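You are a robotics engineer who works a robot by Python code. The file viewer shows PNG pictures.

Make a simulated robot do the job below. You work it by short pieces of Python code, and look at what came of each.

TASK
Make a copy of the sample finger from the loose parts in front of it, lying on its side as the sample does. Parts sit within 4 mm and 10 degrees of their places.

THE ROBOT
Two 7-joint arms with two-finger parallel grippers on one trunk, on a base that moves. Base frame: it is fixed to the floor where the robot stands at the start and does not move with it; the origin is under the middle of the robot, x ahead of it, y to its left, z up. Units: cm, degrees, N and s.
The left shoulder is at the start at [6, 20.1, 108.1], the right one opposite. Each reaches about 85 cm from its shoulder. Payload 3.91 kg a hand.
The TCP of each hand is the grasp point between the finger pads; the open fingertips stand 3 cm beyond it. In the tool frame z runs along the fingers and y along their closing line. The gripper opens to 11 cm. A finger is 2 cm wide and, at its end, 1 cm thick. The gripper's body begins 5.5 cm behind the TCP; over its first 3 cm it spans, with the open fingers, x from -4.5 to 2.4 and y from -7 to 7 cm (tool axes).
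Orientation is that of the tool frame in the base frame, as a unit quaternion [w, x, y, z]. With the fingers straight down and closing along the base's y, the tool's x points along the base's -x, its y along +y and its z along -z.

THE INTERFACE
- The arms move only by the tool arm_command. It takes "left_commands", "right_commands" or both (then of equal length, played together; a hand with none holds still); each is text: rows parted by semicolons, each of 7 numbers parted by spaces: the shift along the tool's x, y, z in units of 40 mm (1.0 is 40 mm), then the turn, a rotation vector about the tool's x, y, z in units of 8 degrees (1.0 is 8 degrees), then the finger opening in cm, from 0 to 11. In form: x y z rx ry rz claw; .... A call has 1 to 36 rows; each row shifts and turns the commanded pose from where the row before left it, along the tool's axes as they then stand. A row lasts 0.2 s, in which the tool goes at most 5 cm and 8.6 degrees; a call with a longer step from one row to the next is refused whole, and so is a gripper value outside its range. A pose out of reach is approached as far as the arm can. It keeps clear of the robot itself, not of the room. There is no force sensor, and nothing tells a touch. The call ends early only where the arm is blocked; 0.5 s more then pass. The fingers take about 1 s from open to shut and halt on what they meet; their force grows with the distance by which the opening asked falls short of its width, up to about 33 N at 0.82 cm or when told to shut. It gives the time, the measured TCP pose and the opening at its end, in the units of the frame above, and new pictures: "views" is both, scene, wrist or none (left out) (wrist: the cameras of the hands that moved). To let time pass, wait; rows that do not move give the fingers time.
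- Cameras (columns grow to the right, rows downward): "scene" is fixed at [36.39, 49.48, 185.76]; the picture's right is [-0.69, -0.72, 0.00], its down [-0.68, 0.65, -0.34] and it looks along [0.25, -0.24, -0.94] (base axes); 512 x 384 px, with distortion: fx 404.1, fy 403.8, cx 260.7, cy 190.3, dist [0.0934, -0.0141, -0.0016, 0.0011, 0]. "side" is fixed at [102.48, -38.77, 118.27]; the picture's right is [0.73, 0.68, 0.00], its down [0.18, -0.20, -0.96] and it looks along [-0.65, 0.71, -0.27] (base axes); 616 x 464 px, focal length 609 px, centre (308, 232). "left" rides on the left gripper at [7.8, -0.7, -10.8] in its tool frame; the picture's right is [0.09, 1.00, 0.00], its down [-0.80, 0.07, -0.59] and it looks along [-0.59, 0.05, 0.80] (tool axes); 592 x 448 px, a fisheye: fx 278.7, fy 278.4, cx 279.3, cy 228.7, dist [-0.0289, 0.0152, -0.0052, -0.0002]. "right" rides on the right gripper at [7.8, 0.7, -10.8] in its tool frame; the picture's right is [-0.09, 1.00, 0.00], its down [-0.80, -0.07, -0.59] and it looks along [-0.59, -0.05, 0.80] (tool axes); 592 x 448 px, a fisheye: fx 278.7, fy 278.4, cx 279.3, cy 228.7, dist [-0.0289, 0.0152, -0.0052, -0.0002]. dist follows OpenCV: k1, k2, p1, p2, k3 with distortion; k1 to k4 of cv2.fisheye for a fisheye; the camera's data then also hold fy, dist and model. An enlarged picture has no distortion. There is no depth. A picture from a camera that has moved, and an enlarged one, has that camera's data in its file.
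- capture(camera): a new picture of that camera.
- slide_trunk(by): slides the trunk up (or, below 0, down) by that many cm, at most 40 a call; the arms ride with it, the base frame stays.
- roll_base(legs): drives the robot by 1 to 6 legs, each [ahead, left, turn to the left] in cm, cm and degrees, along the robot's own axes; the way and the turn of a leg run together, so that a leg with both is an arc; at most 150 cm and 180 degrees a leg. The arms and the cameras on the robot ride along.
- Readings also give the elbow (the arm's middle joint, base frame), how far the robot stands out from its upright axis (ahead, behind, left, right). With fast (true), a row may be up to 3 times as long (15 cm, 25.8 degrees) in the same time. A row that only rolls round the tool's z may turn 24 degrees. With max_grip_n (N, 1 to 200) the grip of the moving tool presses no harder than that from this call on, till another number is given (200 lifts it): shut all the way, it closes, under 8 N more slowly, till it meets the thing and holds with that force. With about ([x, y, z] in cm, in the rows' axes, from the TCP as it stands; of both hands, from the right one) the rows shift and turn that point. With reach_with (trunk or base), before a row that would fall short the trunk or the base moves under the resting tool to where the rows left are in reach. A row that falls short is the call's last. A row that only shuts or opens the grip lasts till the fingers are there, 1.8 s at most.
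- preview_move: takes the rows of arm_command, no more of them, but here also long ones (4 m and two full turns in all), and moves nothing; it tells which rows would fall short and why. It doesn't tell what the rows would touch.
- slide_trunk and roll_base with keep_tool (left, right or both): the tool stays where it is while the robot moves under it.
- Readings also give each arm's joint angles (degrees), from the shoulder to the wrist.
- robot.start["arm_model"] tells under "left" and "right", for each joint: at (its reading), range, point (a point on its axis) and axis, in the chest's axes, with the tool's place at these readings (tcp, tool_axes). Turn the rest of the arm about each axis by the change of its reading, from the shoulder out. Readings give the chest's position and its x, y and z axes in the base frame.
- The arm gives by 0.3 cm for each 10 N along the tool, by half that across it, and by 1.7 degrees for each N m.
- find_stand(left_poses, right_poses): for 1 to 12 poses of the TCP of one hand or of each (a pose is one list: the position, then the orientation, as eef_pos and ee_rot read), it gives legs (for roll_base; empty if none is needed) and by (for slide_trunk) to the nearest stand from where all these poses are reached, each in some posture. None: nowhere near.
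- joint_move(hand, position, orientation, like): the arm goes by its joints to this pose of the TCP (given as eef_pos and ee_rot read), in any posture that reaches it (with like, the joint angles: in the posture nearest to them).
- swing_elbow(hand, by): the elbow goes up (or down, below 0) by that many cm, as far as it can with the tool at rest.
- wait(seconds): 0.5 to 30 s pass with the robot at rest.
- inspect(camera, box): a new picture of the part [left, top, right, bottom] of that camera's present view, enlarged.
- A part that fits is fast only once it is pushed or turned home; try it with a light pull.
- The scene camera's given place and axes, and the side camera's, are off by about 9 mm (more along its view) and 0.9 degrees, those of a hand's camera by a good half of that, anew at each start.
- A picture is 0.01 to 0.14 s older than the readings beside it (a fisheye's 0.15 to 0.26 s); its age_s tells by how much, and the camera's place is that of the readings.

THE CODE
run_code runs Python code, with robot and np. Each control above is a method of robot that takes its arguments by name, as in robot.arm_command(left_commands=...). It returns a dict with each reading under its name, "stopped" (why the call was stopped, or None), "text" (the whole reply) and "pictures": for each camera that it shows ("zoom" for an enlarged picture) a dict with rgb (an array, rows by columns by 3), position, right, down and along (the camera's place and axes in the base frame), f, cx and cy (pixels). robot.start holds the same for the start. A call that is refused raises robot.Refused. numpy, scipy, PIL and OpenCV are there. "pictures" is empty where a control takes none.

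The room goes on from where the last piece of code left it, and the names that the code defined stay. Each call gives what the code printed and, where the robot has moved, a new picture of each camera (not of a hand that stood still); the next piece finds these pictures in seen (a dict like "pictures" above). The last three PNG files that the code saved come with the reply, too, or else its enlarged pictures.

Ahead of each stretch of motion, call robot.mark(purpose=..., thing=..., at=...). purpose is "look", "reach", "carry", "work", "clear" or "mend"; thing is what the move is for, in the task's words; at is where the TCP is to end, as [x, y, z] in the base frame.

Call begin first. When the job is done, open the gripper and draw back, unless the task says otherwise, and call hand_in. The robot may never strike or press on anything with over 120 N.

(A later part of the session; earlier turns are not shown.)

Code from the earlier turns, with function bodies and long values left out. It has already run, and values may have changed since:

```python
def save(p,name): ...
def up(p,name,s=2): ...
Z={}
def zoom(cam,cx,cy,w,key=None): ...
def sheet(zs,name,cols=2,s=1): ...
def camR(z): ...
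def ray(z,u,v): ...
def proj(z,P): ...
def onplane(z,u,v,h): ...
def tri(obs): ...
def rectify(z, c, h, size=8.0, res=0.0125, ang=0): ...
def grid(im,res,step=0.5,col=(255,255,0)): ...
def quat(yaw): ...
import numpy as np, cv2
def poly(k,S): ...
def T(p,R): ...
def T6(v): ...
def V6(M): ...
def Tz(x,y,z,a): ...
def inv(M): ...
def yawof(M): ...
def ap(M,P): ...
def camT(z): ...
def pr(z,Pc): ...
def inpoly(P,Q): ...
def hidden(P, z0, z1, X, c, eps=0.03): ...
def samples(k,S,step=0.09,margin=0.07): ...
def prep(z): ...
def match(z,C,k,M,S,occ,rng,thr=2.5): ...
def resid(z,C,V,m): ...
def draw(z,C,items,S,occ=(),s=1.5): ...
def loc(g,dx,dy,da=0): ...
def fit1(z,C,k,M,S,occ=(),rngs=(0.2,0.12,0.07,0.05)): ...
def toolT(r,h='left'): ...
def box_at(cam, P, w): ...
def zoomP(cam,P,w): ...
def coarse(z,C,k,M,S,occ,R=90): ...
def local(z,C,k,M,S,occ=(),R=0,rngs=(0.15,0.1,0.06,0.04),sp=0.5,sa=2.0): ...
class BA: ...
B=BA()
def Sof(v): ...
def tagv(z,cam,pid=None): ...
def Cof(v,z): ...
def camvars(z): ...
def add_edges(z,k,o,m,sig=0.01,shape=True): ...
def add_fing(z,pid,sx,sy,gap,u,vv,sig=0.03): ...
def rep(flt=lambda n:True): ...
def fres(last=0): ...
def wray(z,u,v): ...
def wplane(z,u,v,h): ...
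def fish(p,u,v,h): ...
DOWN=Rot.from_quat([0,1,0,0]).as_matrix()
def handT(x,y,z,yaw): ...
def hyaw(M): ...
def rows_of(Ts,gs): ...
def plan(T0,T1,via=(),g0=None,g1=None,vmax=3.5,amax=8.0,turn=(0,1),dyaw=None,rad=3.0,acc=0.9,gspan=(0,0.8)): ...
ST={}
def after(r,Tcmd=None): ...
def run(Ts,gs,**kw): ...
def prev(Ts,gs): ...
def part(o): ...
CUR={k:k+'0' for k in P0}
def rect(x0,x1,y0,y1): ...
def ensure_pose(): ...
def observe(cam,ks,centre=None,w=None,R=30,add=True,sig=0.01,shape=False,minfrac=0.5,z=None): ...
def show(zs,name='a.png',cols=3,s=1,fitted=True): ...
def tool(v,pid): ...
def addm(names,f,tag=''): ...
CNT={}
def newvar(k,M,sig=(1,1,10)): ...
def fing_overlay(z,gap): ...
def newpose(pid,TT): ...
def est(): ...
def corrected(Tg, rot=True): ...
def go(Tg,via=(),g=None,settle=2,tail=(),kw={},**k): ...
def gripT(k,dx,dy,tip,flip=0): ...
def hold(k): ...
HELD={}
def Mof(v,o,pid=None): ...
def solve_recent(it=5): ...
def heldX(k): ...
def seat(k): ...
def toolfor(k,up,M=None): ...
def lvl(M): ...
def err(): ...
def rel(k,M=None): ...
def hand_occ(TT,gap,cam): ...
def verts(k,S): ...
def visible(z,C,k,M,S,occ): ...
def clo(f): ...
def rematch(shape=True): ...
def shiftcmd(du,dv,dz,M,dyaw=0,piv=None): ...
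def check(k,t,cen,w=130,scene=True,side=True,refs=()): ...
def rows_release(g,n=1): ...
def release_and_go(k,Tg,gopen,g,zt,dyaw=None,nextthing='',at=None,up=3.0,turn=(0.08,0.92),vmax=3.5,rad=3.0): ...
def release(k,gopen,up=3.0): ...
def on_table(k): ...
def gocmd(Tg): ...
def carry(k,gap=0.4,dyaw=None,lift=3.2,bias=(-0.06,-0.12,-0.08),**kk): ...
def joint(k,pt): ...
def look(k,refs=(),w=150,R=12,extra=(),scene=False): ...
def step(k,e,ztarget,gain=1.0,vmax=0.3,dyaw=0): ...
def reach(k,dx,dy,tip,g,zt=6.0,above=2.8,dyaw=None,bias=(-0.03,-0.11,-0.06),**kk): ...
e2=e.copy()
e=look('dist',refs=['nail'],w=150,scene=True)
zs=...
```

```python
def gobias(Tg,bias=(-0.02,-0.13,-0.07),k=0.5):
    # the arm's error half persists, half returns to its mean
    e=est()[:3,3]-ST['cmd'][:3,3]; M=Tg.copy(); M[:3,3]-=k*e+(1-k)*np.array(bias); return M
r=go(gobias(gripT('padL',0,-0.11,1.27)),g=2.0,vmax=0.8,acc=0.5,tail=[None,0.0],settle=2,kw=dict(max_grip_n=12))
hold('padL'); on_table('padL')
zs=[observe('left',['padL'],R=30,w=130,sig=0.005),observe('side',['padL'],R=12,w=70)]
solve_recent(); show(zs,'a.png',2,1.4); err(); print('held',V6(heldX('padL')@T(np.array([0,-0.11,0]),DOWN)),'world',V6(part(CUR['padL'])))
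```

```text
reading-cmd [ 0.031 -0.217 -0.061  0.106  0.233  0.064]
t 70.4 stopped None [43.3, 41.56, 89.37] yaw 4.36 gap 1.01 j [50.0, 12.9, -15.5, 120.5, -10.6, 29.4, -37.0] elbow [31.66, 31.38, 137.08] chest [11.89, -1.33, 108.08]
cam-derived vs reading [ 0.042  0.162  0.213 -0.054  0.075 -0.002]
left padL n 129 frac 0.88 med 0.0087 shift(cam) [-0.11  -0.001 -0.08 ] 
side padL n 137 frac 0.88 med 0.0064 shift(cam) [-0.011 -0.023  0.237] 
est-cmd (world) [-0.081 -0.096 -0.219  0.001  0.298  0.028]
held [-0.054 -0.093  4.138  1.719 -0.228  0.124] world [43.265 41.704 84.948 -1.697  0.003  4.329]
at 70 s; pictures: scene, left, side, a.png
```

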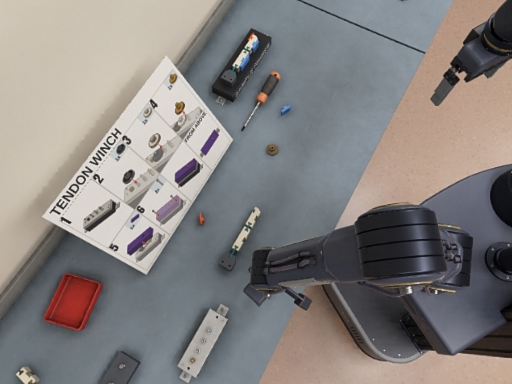

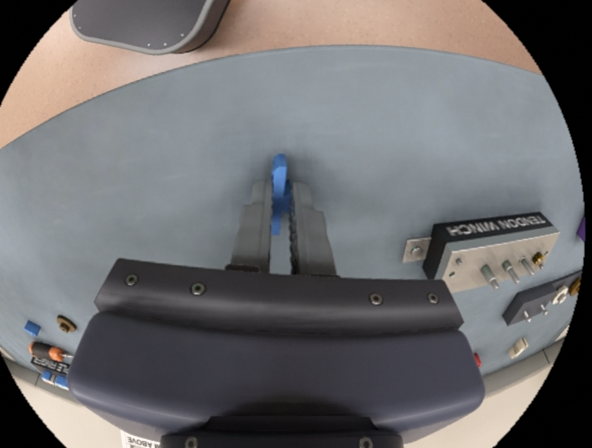

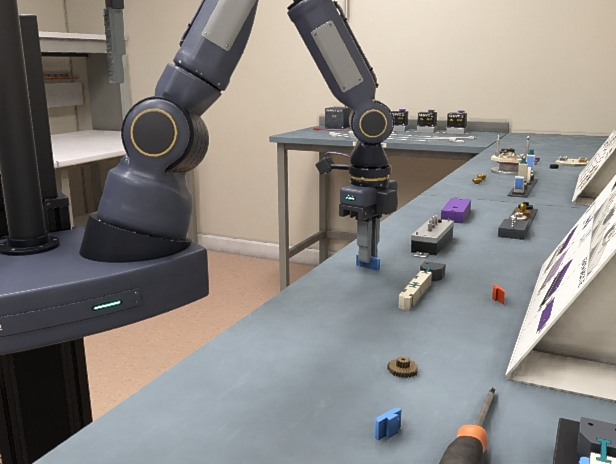

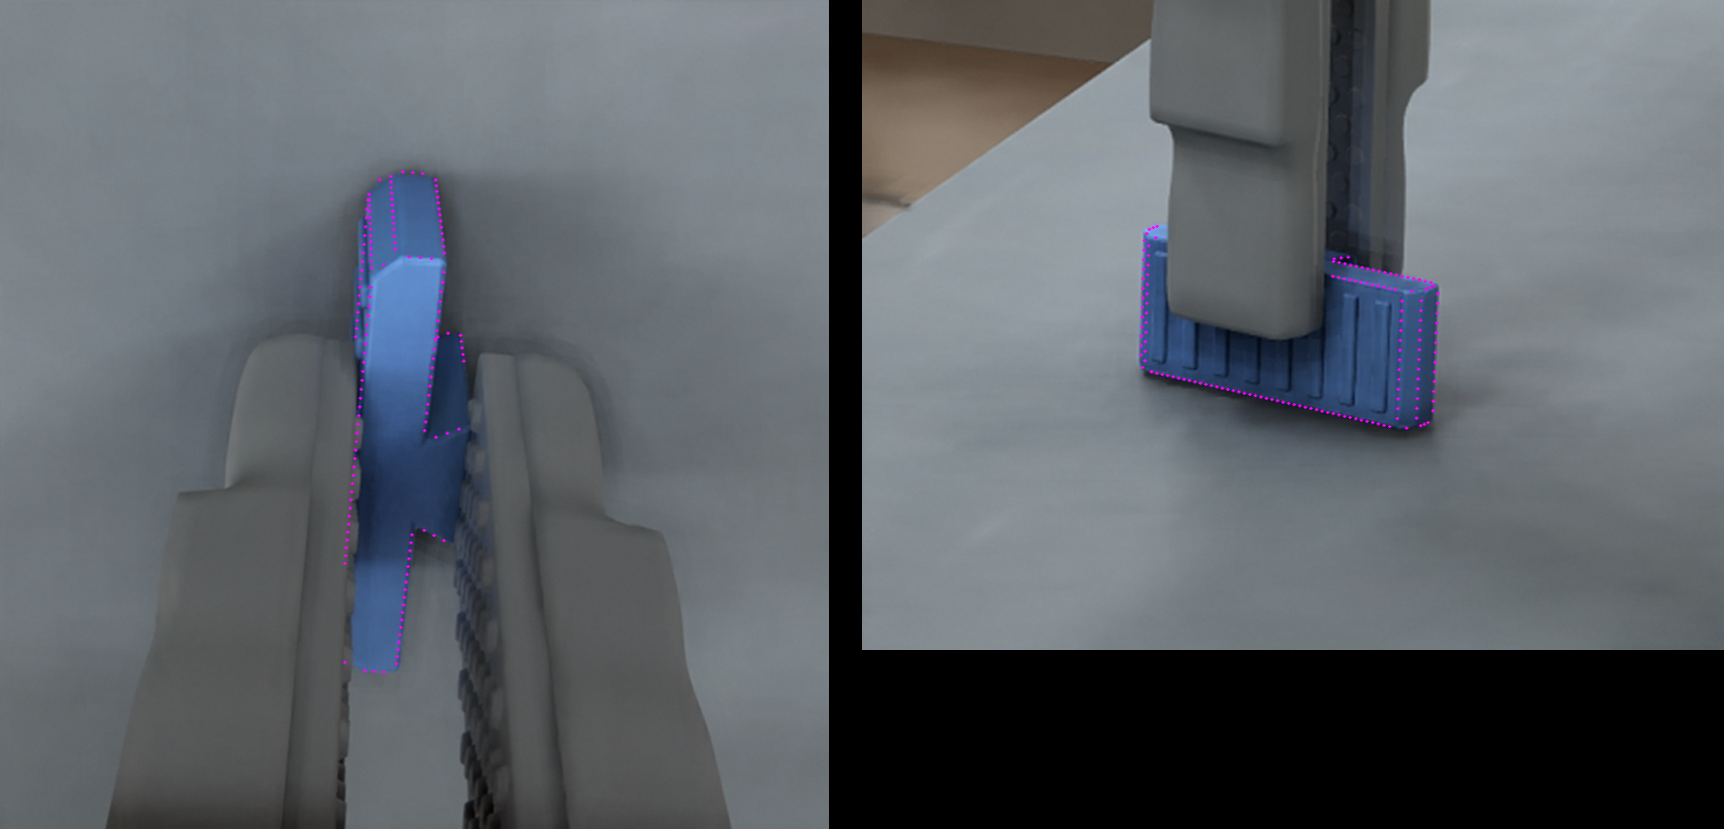

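```python
_samples=samples
def samples(k,S,step=0.09,margin=0.07):
    i,j,t,ty=_samples(k,S,step,margin)
    if k in('padL','padS'):   # leave out the long edges of the ribbed face
        n=10; bad=((i%n==7)&(j%n==8)&(ty==0))|((ty==2)&((i%n==7)|(i%n==8)))
        return i[~bad],j[~bad],t[~bad],ty[~bad]
    return i,j,t,ty
z=zs[0]; S=Sof(B.v)
m,M=local(z,Cof(B.v,z),'padL',part(CUR['padL']),S,z['occ'],sp=0.05,sa=3); print('refit in tool',V6(inv(est())@M@T(np.array([0,-0.11,0]),DOWN)),m['med'])
def seat(k):
    S=Sof(B.v); sc_=(S['nd']+S['sd'])/2; gp=0.05
    if k=='hL': return part(CUR['base'])@Tz(-sc_+S['LL']/2-S['ht']/2,0,0,0)
    if k=='prox': return part(CUR['hL'])@Tz(S['LL']/2-S['ht']/2-sc_+S['pL']/2,0,0,0)
    if k=='hS': return part(CUR['prox'])@Tz(S['pL']/2-sc_+S['LS']/2-S['ht']/2,0,0,0)
    if k=='dist': return part(CUR['hS'])@Tz(S['LS']/2-S['ht']/2-sc_+S['dp'],0,0,0)
    if k=='padL': return part(CUR['prox'])@Tz(0,-S['w']-gp,0,0)
    if k=='padS': return part(CUR['dist'])@Tz(0,-S['w']-gp,0,0)
    if k=='nail': return part(CUR['dist'])@Tz(S['dn']-S['dp'],S['w']+gp,0,0)
def rehold(k,sig=(.03,.05,.03,1.0,0.5,0.5)):
    X=heldX(k); CNT[k]+=1; n='held_%s_%d'%(k,CNT[k]); HELD[n]=X; B.var(n,np.zeros(6),sig); CUR[k]=n
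r=carry('padL',gap=0.3,bias=(-0.04,-0.12,-0.08),lift=2.4,rad=2.0)
rehold('padL')
e=look('padL',refs=['nail','base'],R=25,w=150,scene=True,extra=['hL','hS'])
```

```text
refit in tool [-0.056 -0.086  4.136  2.121 -0.274 -0.237] 0.00607966155371686
reading-cmd [-0.176 -0.057 -0.011  0.16   0.023 -0.079]
t 73.8 stopped None [54.8, 37.91, 91.42] yaw -73.42 gap 1.01 j [43.9, 18.9, -2.0, 107.3, -20.4, 41.1, -90.3] elbow [35.1, 31.59, 135.55] chest [11.91, -1.34, 108.08]
cam-derived vs reading [-0.09   0.166  0.075 -0.068  0.009 -0.03 ]
left padL n 109 frac 0.93 med 0.0069 shift(cam) [0.026 0.    0.076] 
left prox n 149 frac 0.97 med 0.0042 shift(cam) [-0.105  0.033  0.073] 
left hL n 80 frac 0.92 med 0.0047 shift(cam) [-0.113  0.142 -0.274] 
left hS hidden
side padL n 106 frac 0.88 med 0.0049 shift(cam) [0.17  0.129 0.847] 
side prox n 250 frac 0.97 med 0.0042 shift(cam) [ 0.015 -0.004  0.062] 
side hL n 62 frac 0.94 med 0.0059 shift(cam) [ 0.052 -0.007  0.052] 
side hS n 44 frac 0.96 med 0.0055 shift(cam) [ 0.02   0.012 -0.004] 
scene padL n 40 frac 0.91 med 0.0051 shift(cam) [-0.021  0.034 -0.023] 
scene prox n 67 frac 0.93 med 0.0059 shift(cam) [0.035 0.028 0.071] 
scene hL n 33 frac 0.85 med 0.0023 shift(cam) [ 0.014 -0.004 -0.016] 
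scene hS hidden
left nail n 164 frac 0.95 med 0.0022 shift(cam) [-0.082  0.029  0.109] 
left base n 183 frac 0.92 med 0.0032 shift(cam) [-0.105  0.009  0.105] 
left padL n 98 frac 0.96 med 0.0068 shift(cam) [ 0.016 -0.007 -0.003] 
left prox n 63 frac 1.00 med 0.0015 shift(cam) [-0.008 -0.003 -0.028] 
est-cmd (world) [ 0.086 -0.17  -0.073  0.294 -0.159  0.101]
padL vs seat [ 0.158  0.032  2.189 -0.737 -0.812  0.258]
joint offset (u,v,z) [0.157 0.032 2.186]
at 74 s; pictures: scene, left, side, a.png
```

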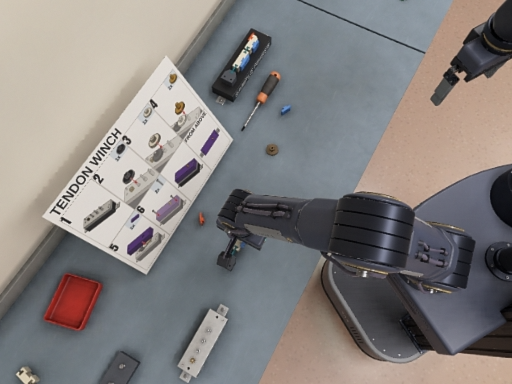

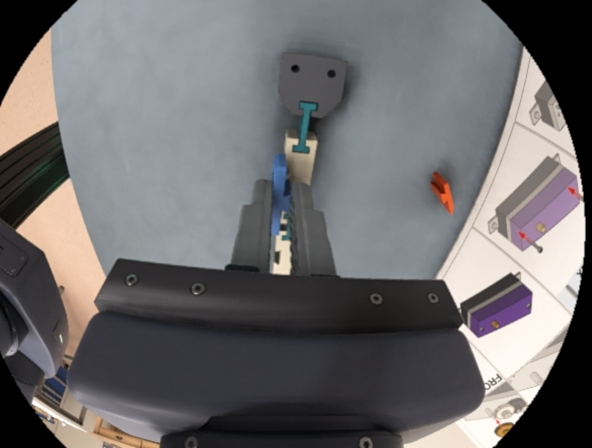

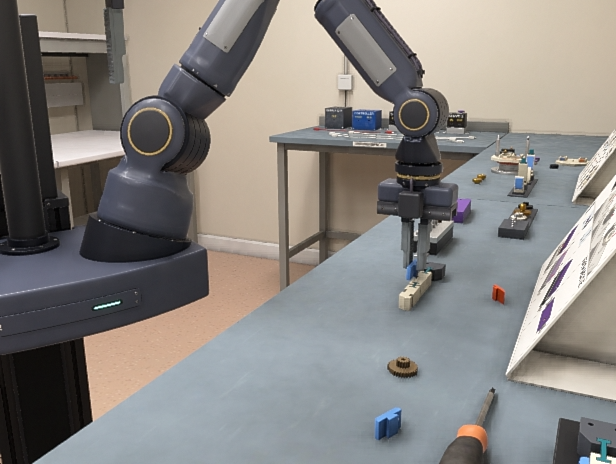

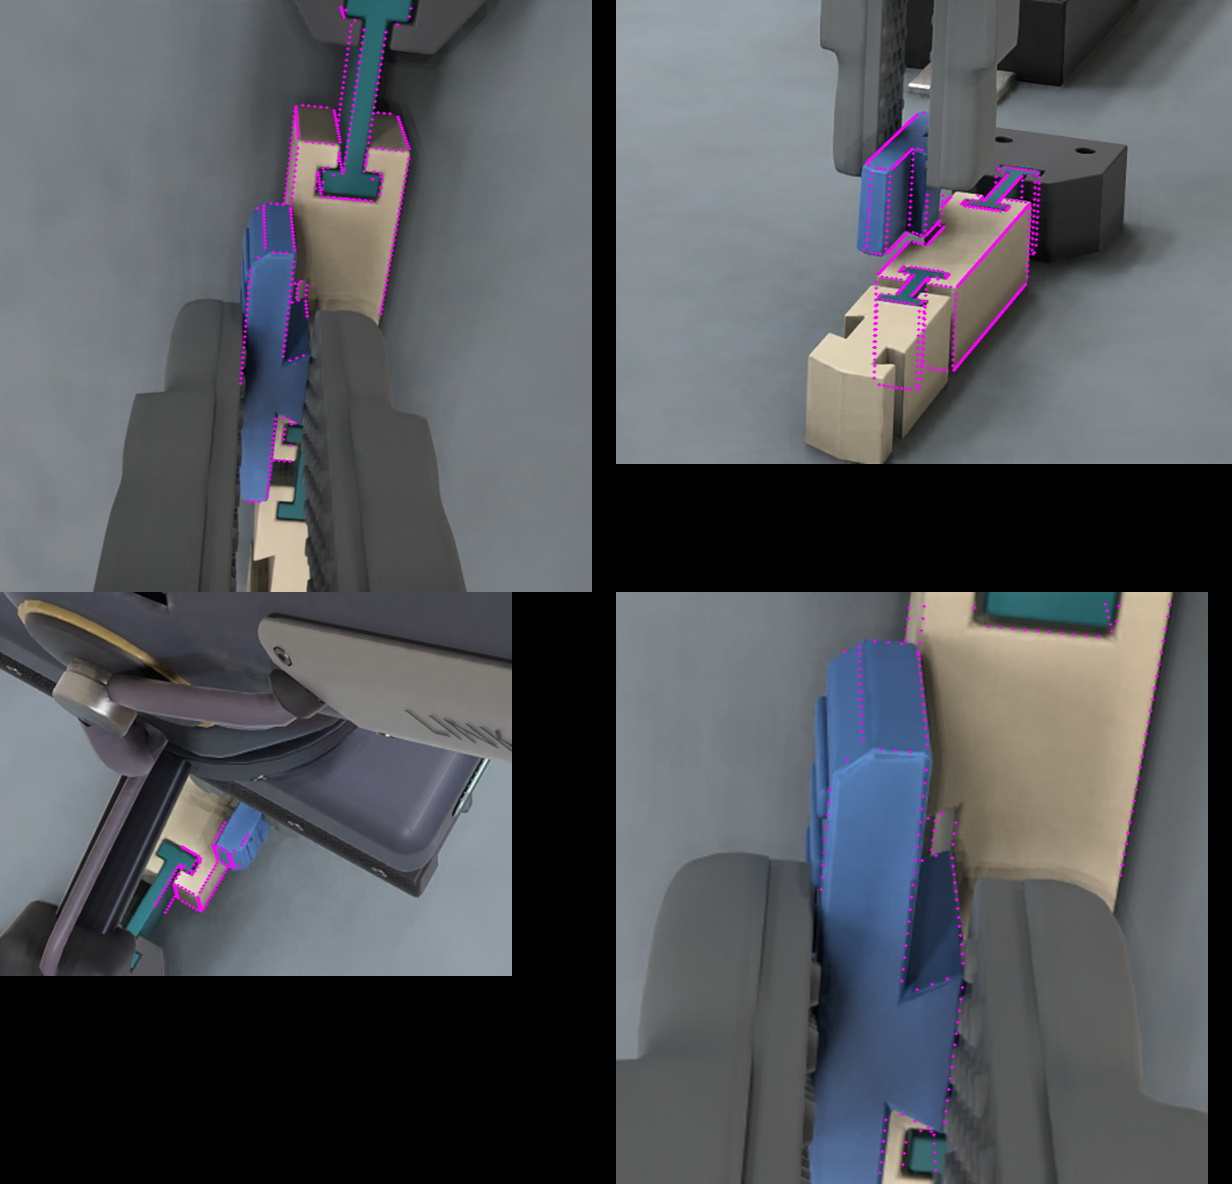

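```python
r=step('padL',e,1.95+0.10,0.85)
e=look('padL',refs=['nail','base'],w=150,scene=True,extra=['hL'])
```

```text
reading-cmd [-0.085 -0.015 -0.037  0.16   0.023 -0.079]
t 74.7 stopped None [54.75, 38.13, 91.31] yaw -73.42 gap 1.01 j [44.2, 19.1, -2.0, 107.3, -20.3, 40.8, -90.7] elbow [35.25, 31.94, 135.46] chest [11.92, -1.34, 108.08]
cam-derived vs reading [-0.121  0.004 -0.023 -0.046  0.019 -0.103]
left padL n 112 frac 0.96 med 0.0099 shift(cam) [ 0.013 -0.004  0.001] 
left prox n 161 frac 0.96 med 0.0038 shift(cam) [-0.105  0.113 -0.06 ] 
left hL n 84 frac 0.92 med 0.0057 shift(cam) [-0.092  0.145 -0.162] 
side padL n 108 frac 0.88 med 0.0059 shift(cam) [0.264 0.182 0.886] 
side prox n 250 frac 0.95 med 0.0044 shift(cam) [ 0.013 -0.006  0.041] 
side hL n 65 frac 0.98 med 0.0054 shift(cam) [ 0.039 -0.013  0.052] 
scene padL n 39 frac 0.87 med 0.0068 shift(cam) [-0.151  0.051 -0.01 ] 
scene prox n 63 frac 0.97 med 0.0043 shift(cam) [-0.088  0.366  2.289] 
scene hL n 18 frac 0.67 med 0.0178 shift(cam) [-0.005 -0.036 -0.005] 
left nail n 162 frac 0.94 med 0.0023 shift(cam) [-0.087  0.107 -0.03 ] 
left base n 183 frac 0.92 med 0.0027 shift(cam) [-0.076  0.116 -0.021] 
left padL n 95 frac 0.90 med 0.0058 shift(cam) [-0.007 -0.008  0.03 ] 
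left prox n 65 frac 1.00 med 0.0013 shift(cam) [-0.003  0.002 -0.052] 
est-cmd (world) [-0.01  -0.141 -0.121  0.032  0.009  0.235]
padL vs seat [-0.025 -0.095  2.002 -0.89  -0.813  0.314]
joint offset (u,v,z) [-0.026 -0.095  1.999]
at 75 s; pictures: scene, side, a.png
```

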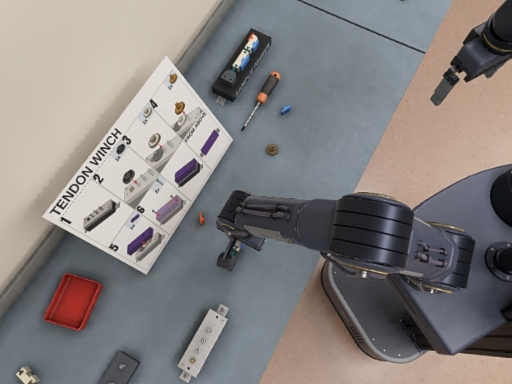

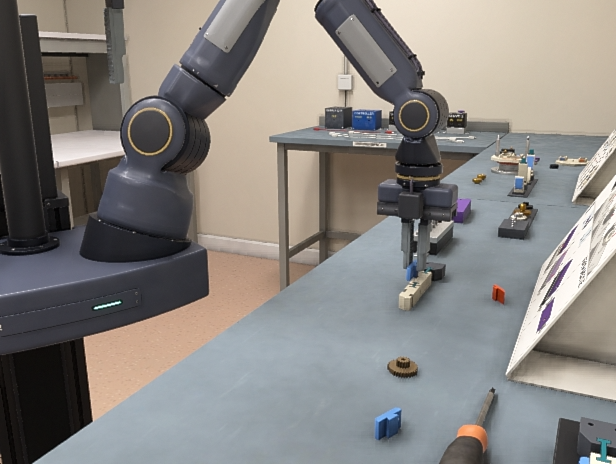

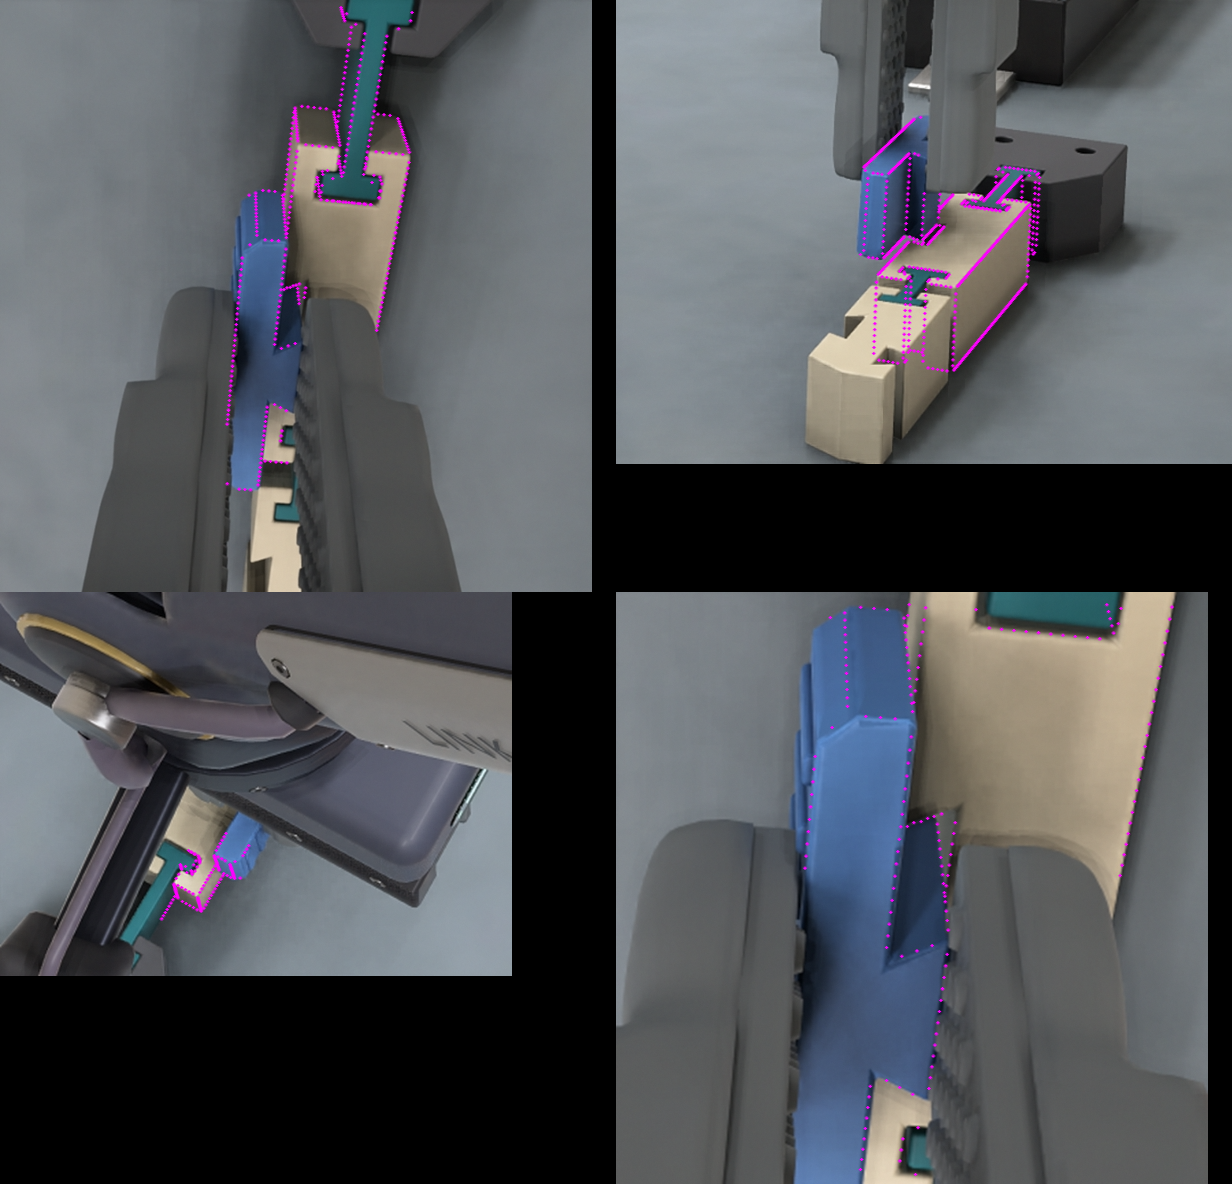

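```python
MEAN=np.array([-0.026,-0.135,-0.06])
def step2(k,e,ztarget,vmax=0.15,rho=0.7,first=0.0):
    M=seat(k); dev=M[:3,:3].T@(est()[:3,3]-ST['cmd'][:3,3]-MEAN); ep=e-rho*dev
    dz=ztarget-ep[2]; Tg=shiftcmd(-ep[0],-ep[1],dz,M); print('dev',dev,'shift',-ep[:2],dz)
    Tv=Tg.copy(); Tv[2,3]-=dz+first
    n=max(2,int(np.ceil(abs(dz+first)/vmax))); Ts=[ST['cmd'],Tv]
    for i in range(1,n+1):
        A=Tv.copy(); A[2,3]+=(dz+first)*i/n; Ts.append(A)
    Ts+=[Ts[-1]]*2
    return run(Ts,[ST['g']]*(len(Ts)-1))
r=step2('padL',e,1.6,vmax=0.1)
rehold('padL',(.03,.03,.03,1.0,1.0,0.5)); newvar('prox',part(CUR['prox']),(0.08,0.08,1.5)); newvar('hL',part(CUR['hL']),(0.08,0.08,2))
e=look('padL',refs=['nail'],w=150,extra=['hL']); print('in hand change',B.v[CUR['padL']])
```

```text
dev [ 0.01   0.014 -0.061] shift [0.033 0.105] -0.4421906013998913
reading-cmd [-0.064 -0.113  0.001  0.16   0.023 -0.079]
t 76.4 stopped None [54.76, 38.12, 90.83] yaw -73.42 gap 1.01 j [44.1, 19.8, -2.1, 107.2, -20.5, 40.2, -90.4] elbow [35.62, 31.79, 135.36] chest [11.92, -1.34, 108.08]
cam-derived vs reading [-0.042  0.293  0.047 -0.074  0.026 -0.017]
left padL n 104 frac 0.94 med 0.0082 shift(cam) [ 0.018  0.005 -0.012] 
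left prox n 138 frac 0.94 med 0.0035 shift(cam) [ 0.104 -0.049  0.009] 
left hL n 86 frac 0.88 med 0.0055 shift(cam) [ 0.11  -0.016 -0.106] 
side padL n 82 frac 0.81 med 0.0079 shift(cam) [-0.052  0.033  0.278] 
side prox n 199 frac 0.99 med 0.0028 shift(cam) [ 0.002 -0.005 -0.002] 
side hL n 32 frac 0.84 med 0.0026 shift(cam) [ 0.007 -0.016  0.029] 
left nail n 161 frac 0.94 med 0.0021 shift(cam) [ 0.119 -0.033  0.009] 
left padL n 93 frac 0.95 med 0.0081 shift(cam) [-0.002  0.013 -0.08 ] 
left prox n 49 frac 1.00 med 0.0012 shift(cam) [-0.006  0.003 -0.04 ] 
est-cmd (world) [-0.022 -0.149 -0.098  0.007 -0.041  0.165]
padL vs seat [ 0.041  0.026  1.566 -0.836 -0.831  0.399]
joint offset (u,v,z) [0.039 0.026 1.563]
in hand change [ 0.013  0.015 -0.018  0.014  0.018  0.172]
at 76 s; pictures: scene, left, side, a.png
```

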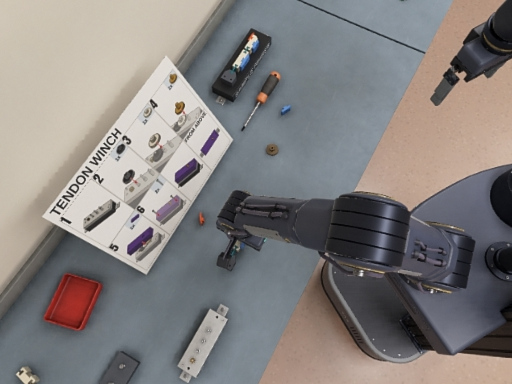

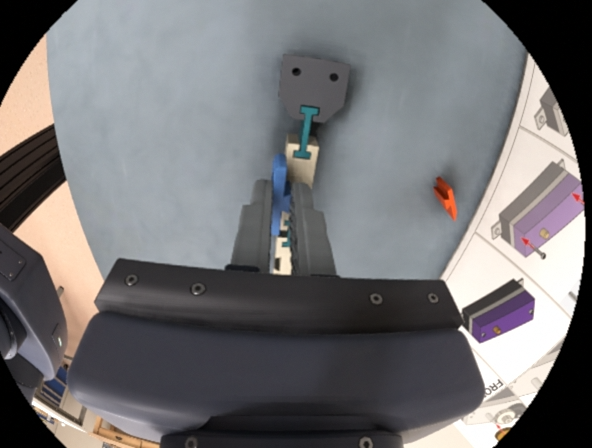

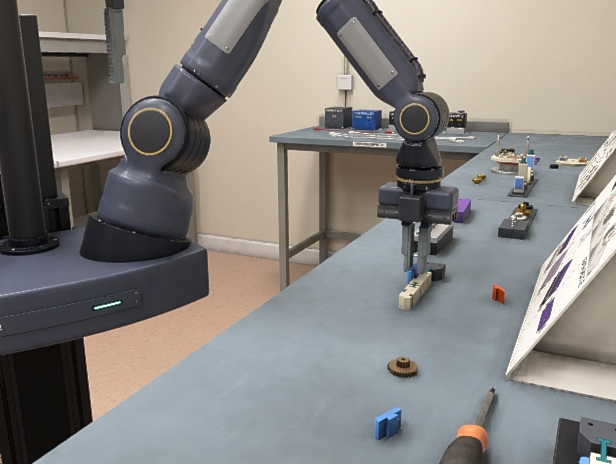

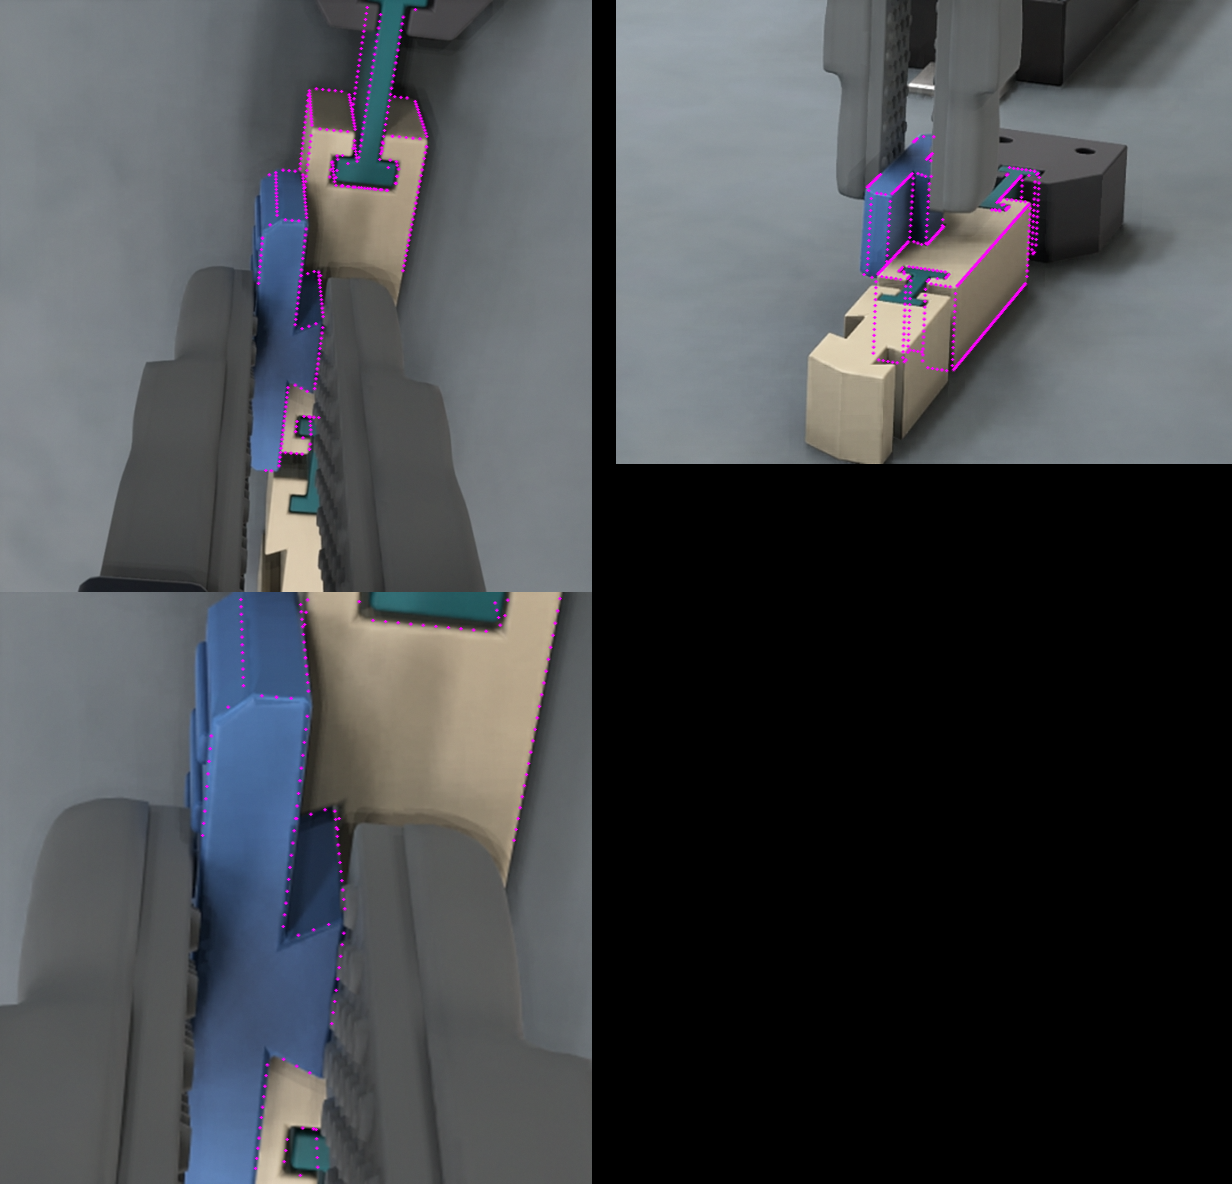

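```python
tipz=ap(est(),[0,0,3])[2]-B.v['z0'][0]; print('tip',tipz)
r=go(shiftcmd(-0.02,-0.015,-(tipz-1.95-0.14),seat('padL')),vmax=0.3,acc=0.3,settle=0)
robot.mark(purpose='clear',thing='long pad',at=[float(x) for x in ST['cmd'][:3,3]])
r=run([ST['cmd']]*4,[2.4]*3)
newvar('padL',seat('padL'),(0.1,0.1,2))
for k in ['prox','hL','hS','dist','base']: newvar(k,part(CUR[k]),(0.1,0.1,1.5))
cen=ap(seat('padL'),[0,0.3,1.5])
zs=[observe('left',['padL','prox','hL','base'],R=10,w=150,sig=0.005,centre=cen),observe('side',['padL','prox','hS','dist'],R=6,w=90,centre=cen)]; observe('left',['nail'],R=30)
solve_recent(); rel('padL'); 
sheet(zs,'a.png',2,1.4)
```

```text
tip 2.8078864364421605
reading-cmd [-0.2    0.014 -0.027  0.16   0.023 -0.079]
t 77.4 stopped None [54.9, 38.04, 90.14] yaw -73.42 gap 1.01 j [44.3, 20.6, -2.3, 107.3, -20.7, 39.2, -90.4] elbow [35.83, 32.4, 135.19] chest [11.92, -1.34, 108.08]
reading-cmd [-0.13  -0.049  0.013  0.321  0.046 -0.079]
t 78.6 stopped None [54.82, 38.09, 90.1] yaw -73.42 gap 2.41 j [44.2, 20.7, -2.3, 107.3, -20.7, 39.2, -90.3] elbow [35.83, 32.4, 135.19] chest [11.92, -1.34, 108.08]
cam-derived vs reading [-0.082  0.252  0.066 -0.178 -0.008 -0.107]
left padL n 71 frac 0.93 med 0.0058 shift(cam) [ 0.157 -0.073 -0.024] 
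left prox n 249 frac 0.86 med 0.0042 shift(cam) [ 0.181 -0.066  0.056] 
left hL n 77 frac 0.77 med 0.0058 shift(cam) [ 0.164 -0.027 -0.075] 
left base n 34 frac 0.83 med 0.0032 shift(cam) [ 0.241 -0.102  0.342] 
side padL n 105 frac 0.96 med 0.0052 shift(cam) [ 0.031 -0.021  0.022] 
side prox n 212 frac 1.00 med 0.0024 shift(cam) [ 0.048 -0.013  0.138] 
side hS n 51 frac 0.88 med 0.0049 shift(cam) [-0.029 -0.014 -0.055] 
side dist n 301 frac 0.98 med 0.0036 shift(cam) [0.04  0.01  0.293] 
left nail n 159 frac 0.92 med 0.0026 shift(cam) [ 0.179 -0.019  0.104] 
padL vs seat [-0.025 -0.039  0.     0.     0.    -0.664]
at 79 s; pictures: scene, left, side, a.png
```

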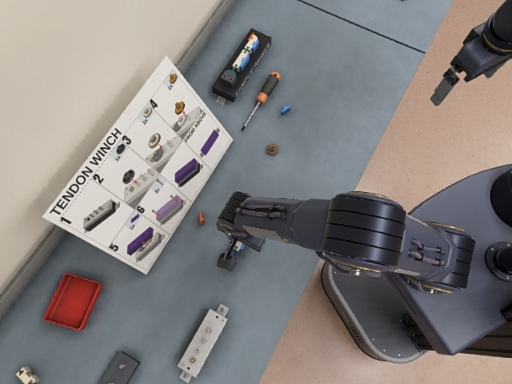

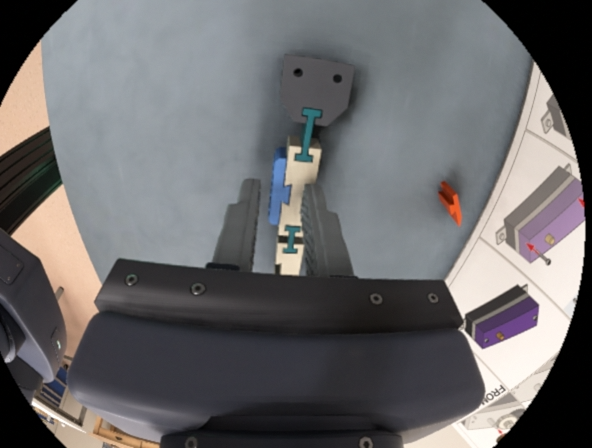

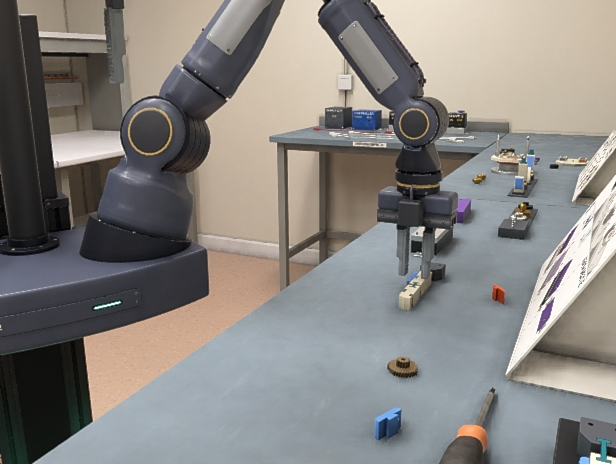

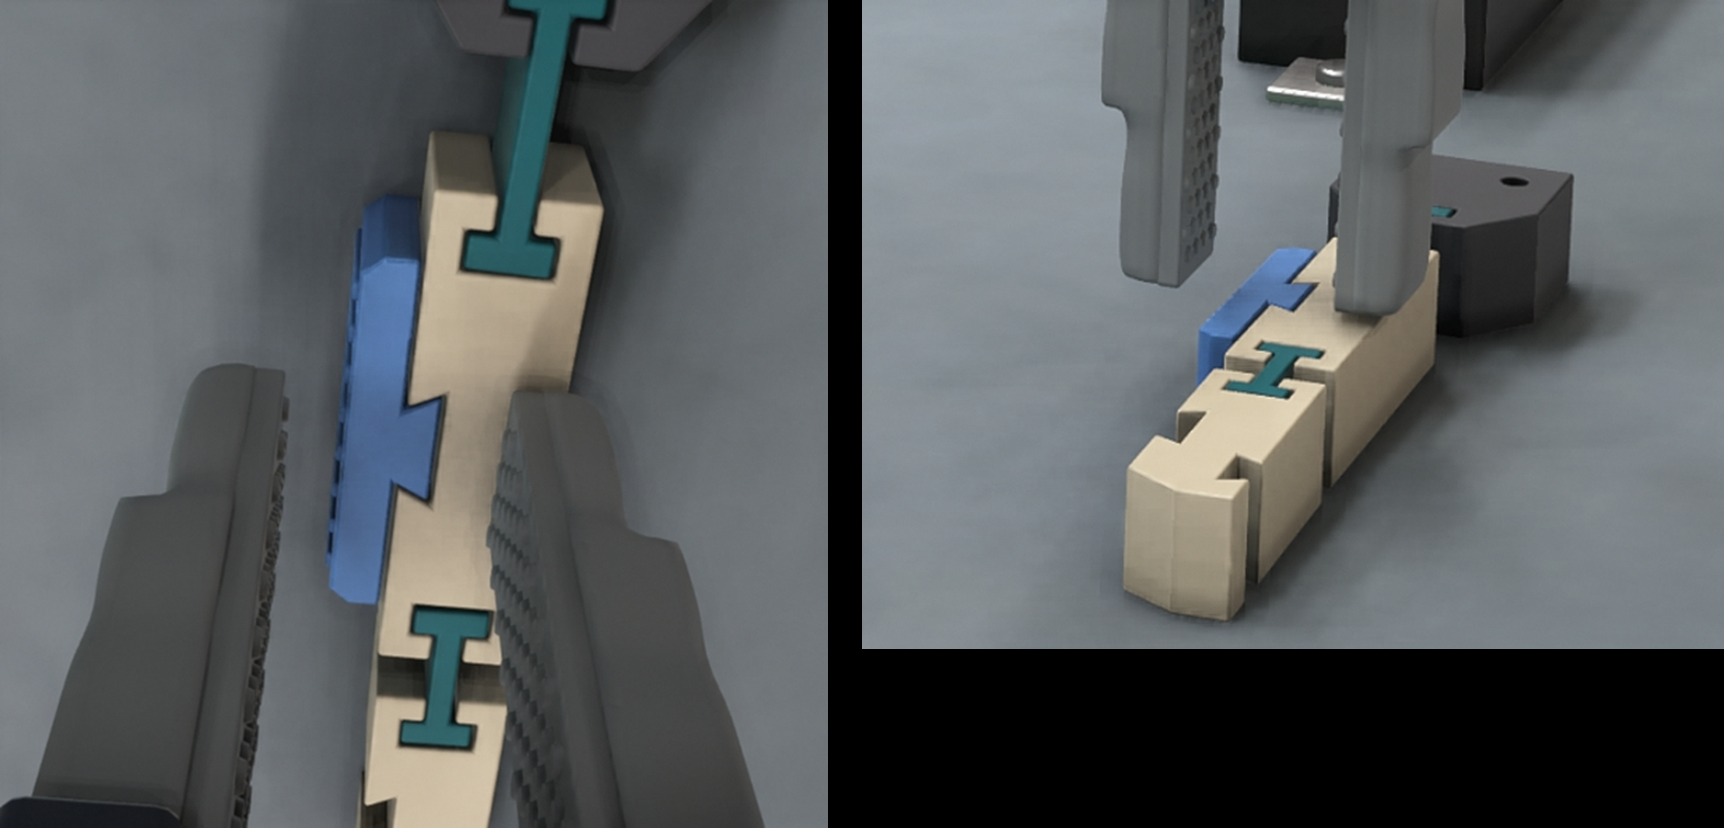

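```python
zs_=tagv(robot.inspect(camera='side',box=[476,180,616,390])['pictures']['zoom'],'side'); save(zs_,'a.png'); print(zs_['rgb'].shape)
zf=Z['sc_full']; z0=B.v['z0'][0]
b0=wplane(zf,233,140,z0); b1=wplane(zf,147,274,z0); t=(b1-b0)/np.linalg.norm(b1-b0); nrm=np.array([t[1],-t[0],0]); print(b0,b1,nrm)
for px,b in [((167,57),b0),((44,215),b1)]:
    o,d=wray(zf,*px); P=o+d*((b-o)@t)/(d@t); print('top corner',P,'back',(P-b)@nrm,'up',P[2]-z0)
print('nail dist',(part(CUR['nail'])[:3,3]-b0)@nrm)
zz=tagv(robot.inspect(camera='side',box=[0,0,616,464])['pictures']['zoom'],'side')
for h,w in [(9.7,0)]:
    for back in (0.4,0.6,0.8):
        P=b0+nrm*back*10+[0,0,10]; print(back,pr(zs_,ap(inv(Cof(B.v,zs_)),P[None])))
```

```text
(464, 616, 3)
[77.722 20.715 84.925] [65.809 60.383 84.925] [0.958 0.288 0.   ]
top corner [ 91.995  25.002 110.817] back 14.903429654865445 up 25.89230052752572
top corner [ 68.775  61.274 130.572] back 3.0975780431862288 up 45.647446244750085
nail dist -4.6398064995369594
0.4 [[473.174 265.   ]]
0.6 [[519.45  271.707]]
0.8 [[566.995 278.597]]
at 79 s; pictures: a.png
```

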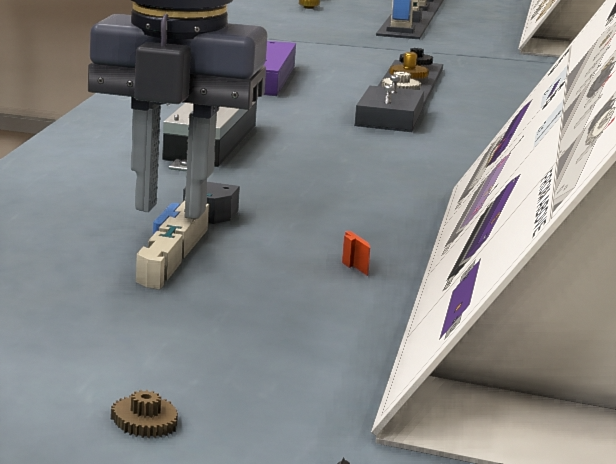

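```python
r=reach('nail',0,-0.02,1.25,2.4,zt=4.6,above=2.7,bias=MEAN,rad=1.5)
newvar('nail',part(CUR['nail']),(0.1,0.1,0.5))
zs=[observe('left',['nail'],R=50,w=110,sig=0.005),observe('side',['nail'],R=12,w=80),observe('side',['base','hL','prox','hS','dist','padL'],R=8,w=110),observe('left',['prox','hS','dist','hL','padL','base'],R=30,w=190)]
solve_recent(); show(zs,'a.png',2); err(); print('grip err',V6(inv(est())@gripT('nail',0,-0.02,1.25)))
```

```text
reading-cmd [-0.199 -0.055  0.015  0.322  0.259  0.011]
t 80.9 stopped None [66.61, 42.03, 90.67] yaw -34.91 gap 2.41 j [39.0, 35.7, -5.6, 77.7, -14.0, 53.9, -56.3] elbow [43.03, 32.8, 129.83] chest [11.95, -1.33, 108.11]
cam-derived vs reading [ 0.057  0.22   0.216 -0.091 -0.088 -0.037]
left nail n 172 frac 0.98 med 0.0038 shift(cam) [ 0.09  -0.091  0.119] 
side nail n 149 frac 0.95 med 0.0039 shift(cam) [0.021 0.01  0.022] 
side base n 211 frac 0.89 med 0.0051 shift(cam) [0.037 0.021 0.206] 
side hL n 67 frac 0.88 med 0.0039 shift(cam) [ 0.034 -0.002  0.045] 
side prox n 292 frac 0.99 med 0.0021 shift(cam) [ 0.001 -0.015 -0.035] 
side hS n 51 frac 0.88 med 0.0103 shift(cam) [-0.03  -0.013 -0.074] 
side dist n 295 frac 0.98 med 0.0036 shift(cam) [0.035 0.018 0.164] 
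side padL n 55 frac 0.90 med 0.0019 shift(cam) [ 0.054 -0.007  0.01 ] 
left prox n 281 frac 0.94 med 0.0030 shift(cam) [ 0.081 -0.143  0.193] 
left hS n 31 frac 0.89 med 0.0078 shift(cam) [ 0.174 -0.005  0.047] 
left dist n 253 frac 0.90 med 0.0039 shift(cam) [ 0.014 -0.12   0.254] 
left hL n 45 frac 0.85 med 0.0010 shift(cam) [-0.188 -0.606  0.71 ] 
left padL n 76 frac 0.90 med 0.0025 shift(cam) [ 0.325  0.072 -0.241] 
left base n 178 frac 0.91 med 0.0057 shift(cam) [ 0.081 -0.128  0.168] 
est-cmd (world) [ 0.094 -0.12  -0.088 -0.048  0.503  0.028]
grip err [ 0.067 -0.071  1.423 -0.328 -0.384  0.316]
at 81 s; pictures: scene, left, side, a.png
```

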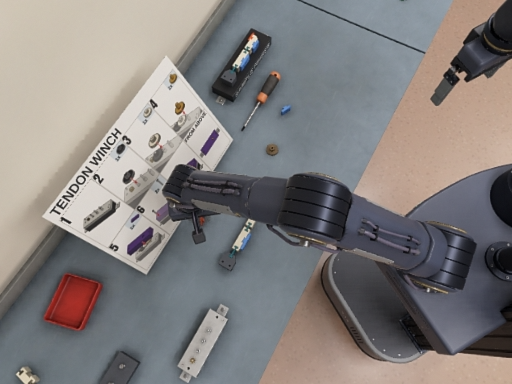

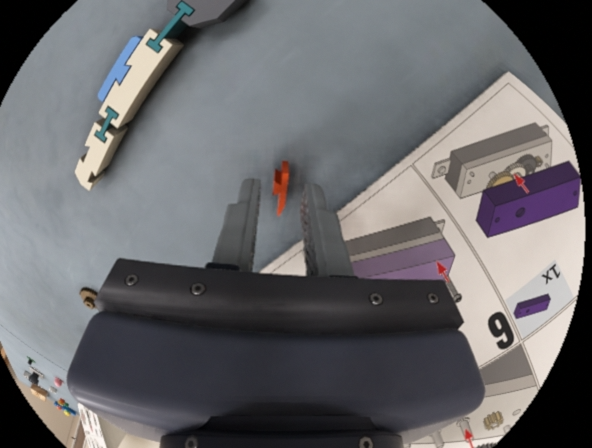

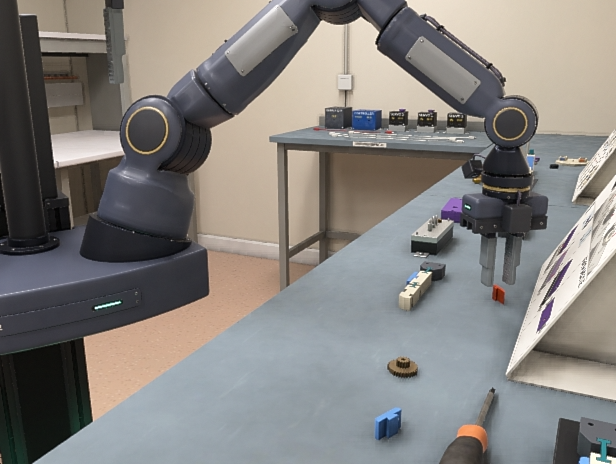

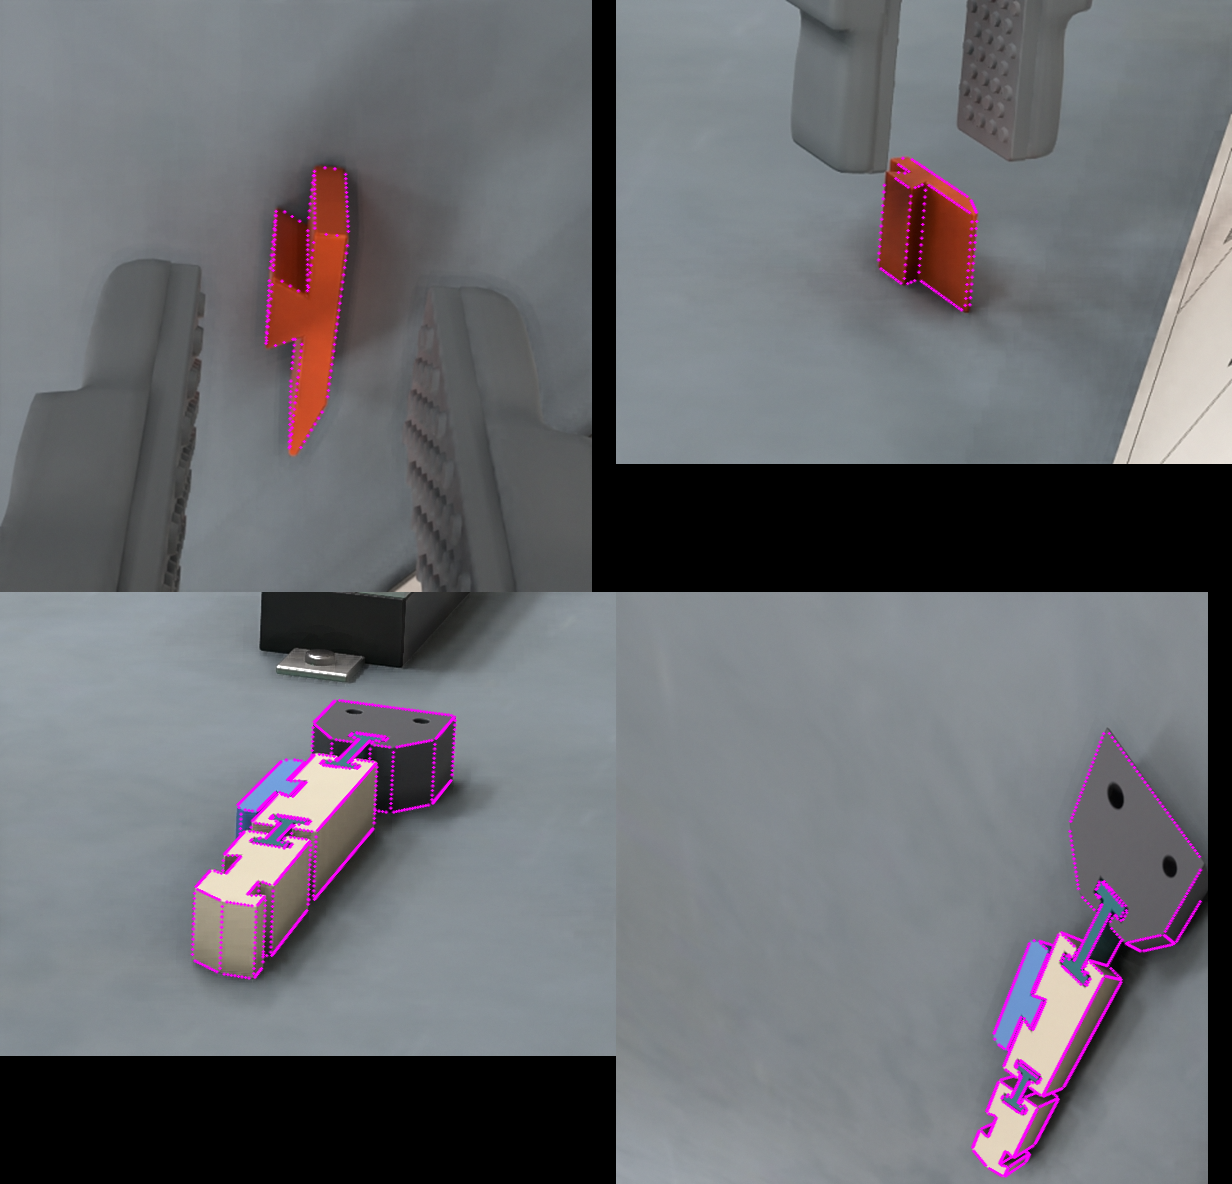

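```python
r=go(gobias(gripT('nail',0,-0.02,1.25),bias=MEAN+[0.03,0,-0.03],k=0.4),g=1.8,vmax=0.8,acc=0.5,tail=[None,0.0],settle=2,kw=dict(max_grip_n=12))
hold('nail'); on_table('nail')
zs=[observe('left',['nail'],R=30,w=100,sig=0.005),observe('side',['nail'],R=12,w=70)]; observe('left',['prox','dist'],R=30,w=170)
solve_recent(); show(zs,'a.png',2,1.4); err(); print('held',V6(heldX('nail')@T(np.array([0,-0.02,0]),DOWN)),'world',V6(part(CUR['nail'])))
```

```text
reading-cmd [-0.167 -0.123  0.044  0.149 -0.288 -0.024]
t 84.0 stopped None [66.49, 41.98, 89.22] yaw -35.17 gap 0.75 j [39.6, 36.8, -5.5, 78.4, -13.9, 51.8, -56.6] elbow [43.67, 33.28, 129.25] chest [11.95, -1.33, 108.11]
cam-derived vs reading [ 0.04   0.25  -0.037 -0.03   0.156 -0.043]
left nail n 122 frac 0.95 med 0.0028 shift(cam) [ 0.06   0.068 -0.07 ] 
side nail n 106 frac 0.98 med 0.0031 shift(cam) [-0.029  0.032 -0.01 ] 
left prox n 298 frac 0.97 med 0.0027 shift(cam) [0.109 0.033 0.006] 
left dist n 257 frac 0.91 med 0.0035 shift(cam) [0.058 0.038 0.062] 
est-cmd (world) [ 0.022 -0.153 -0.1   -0.177  0.125  0.003]
held [-0.032 -0.003  4.253 -0.297 -0.083  0.007] world [ 66.473  42.005  84.912   0.053  -0.105 -35.194]
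at 84 s; pictures: scene, left, side, a.png
```

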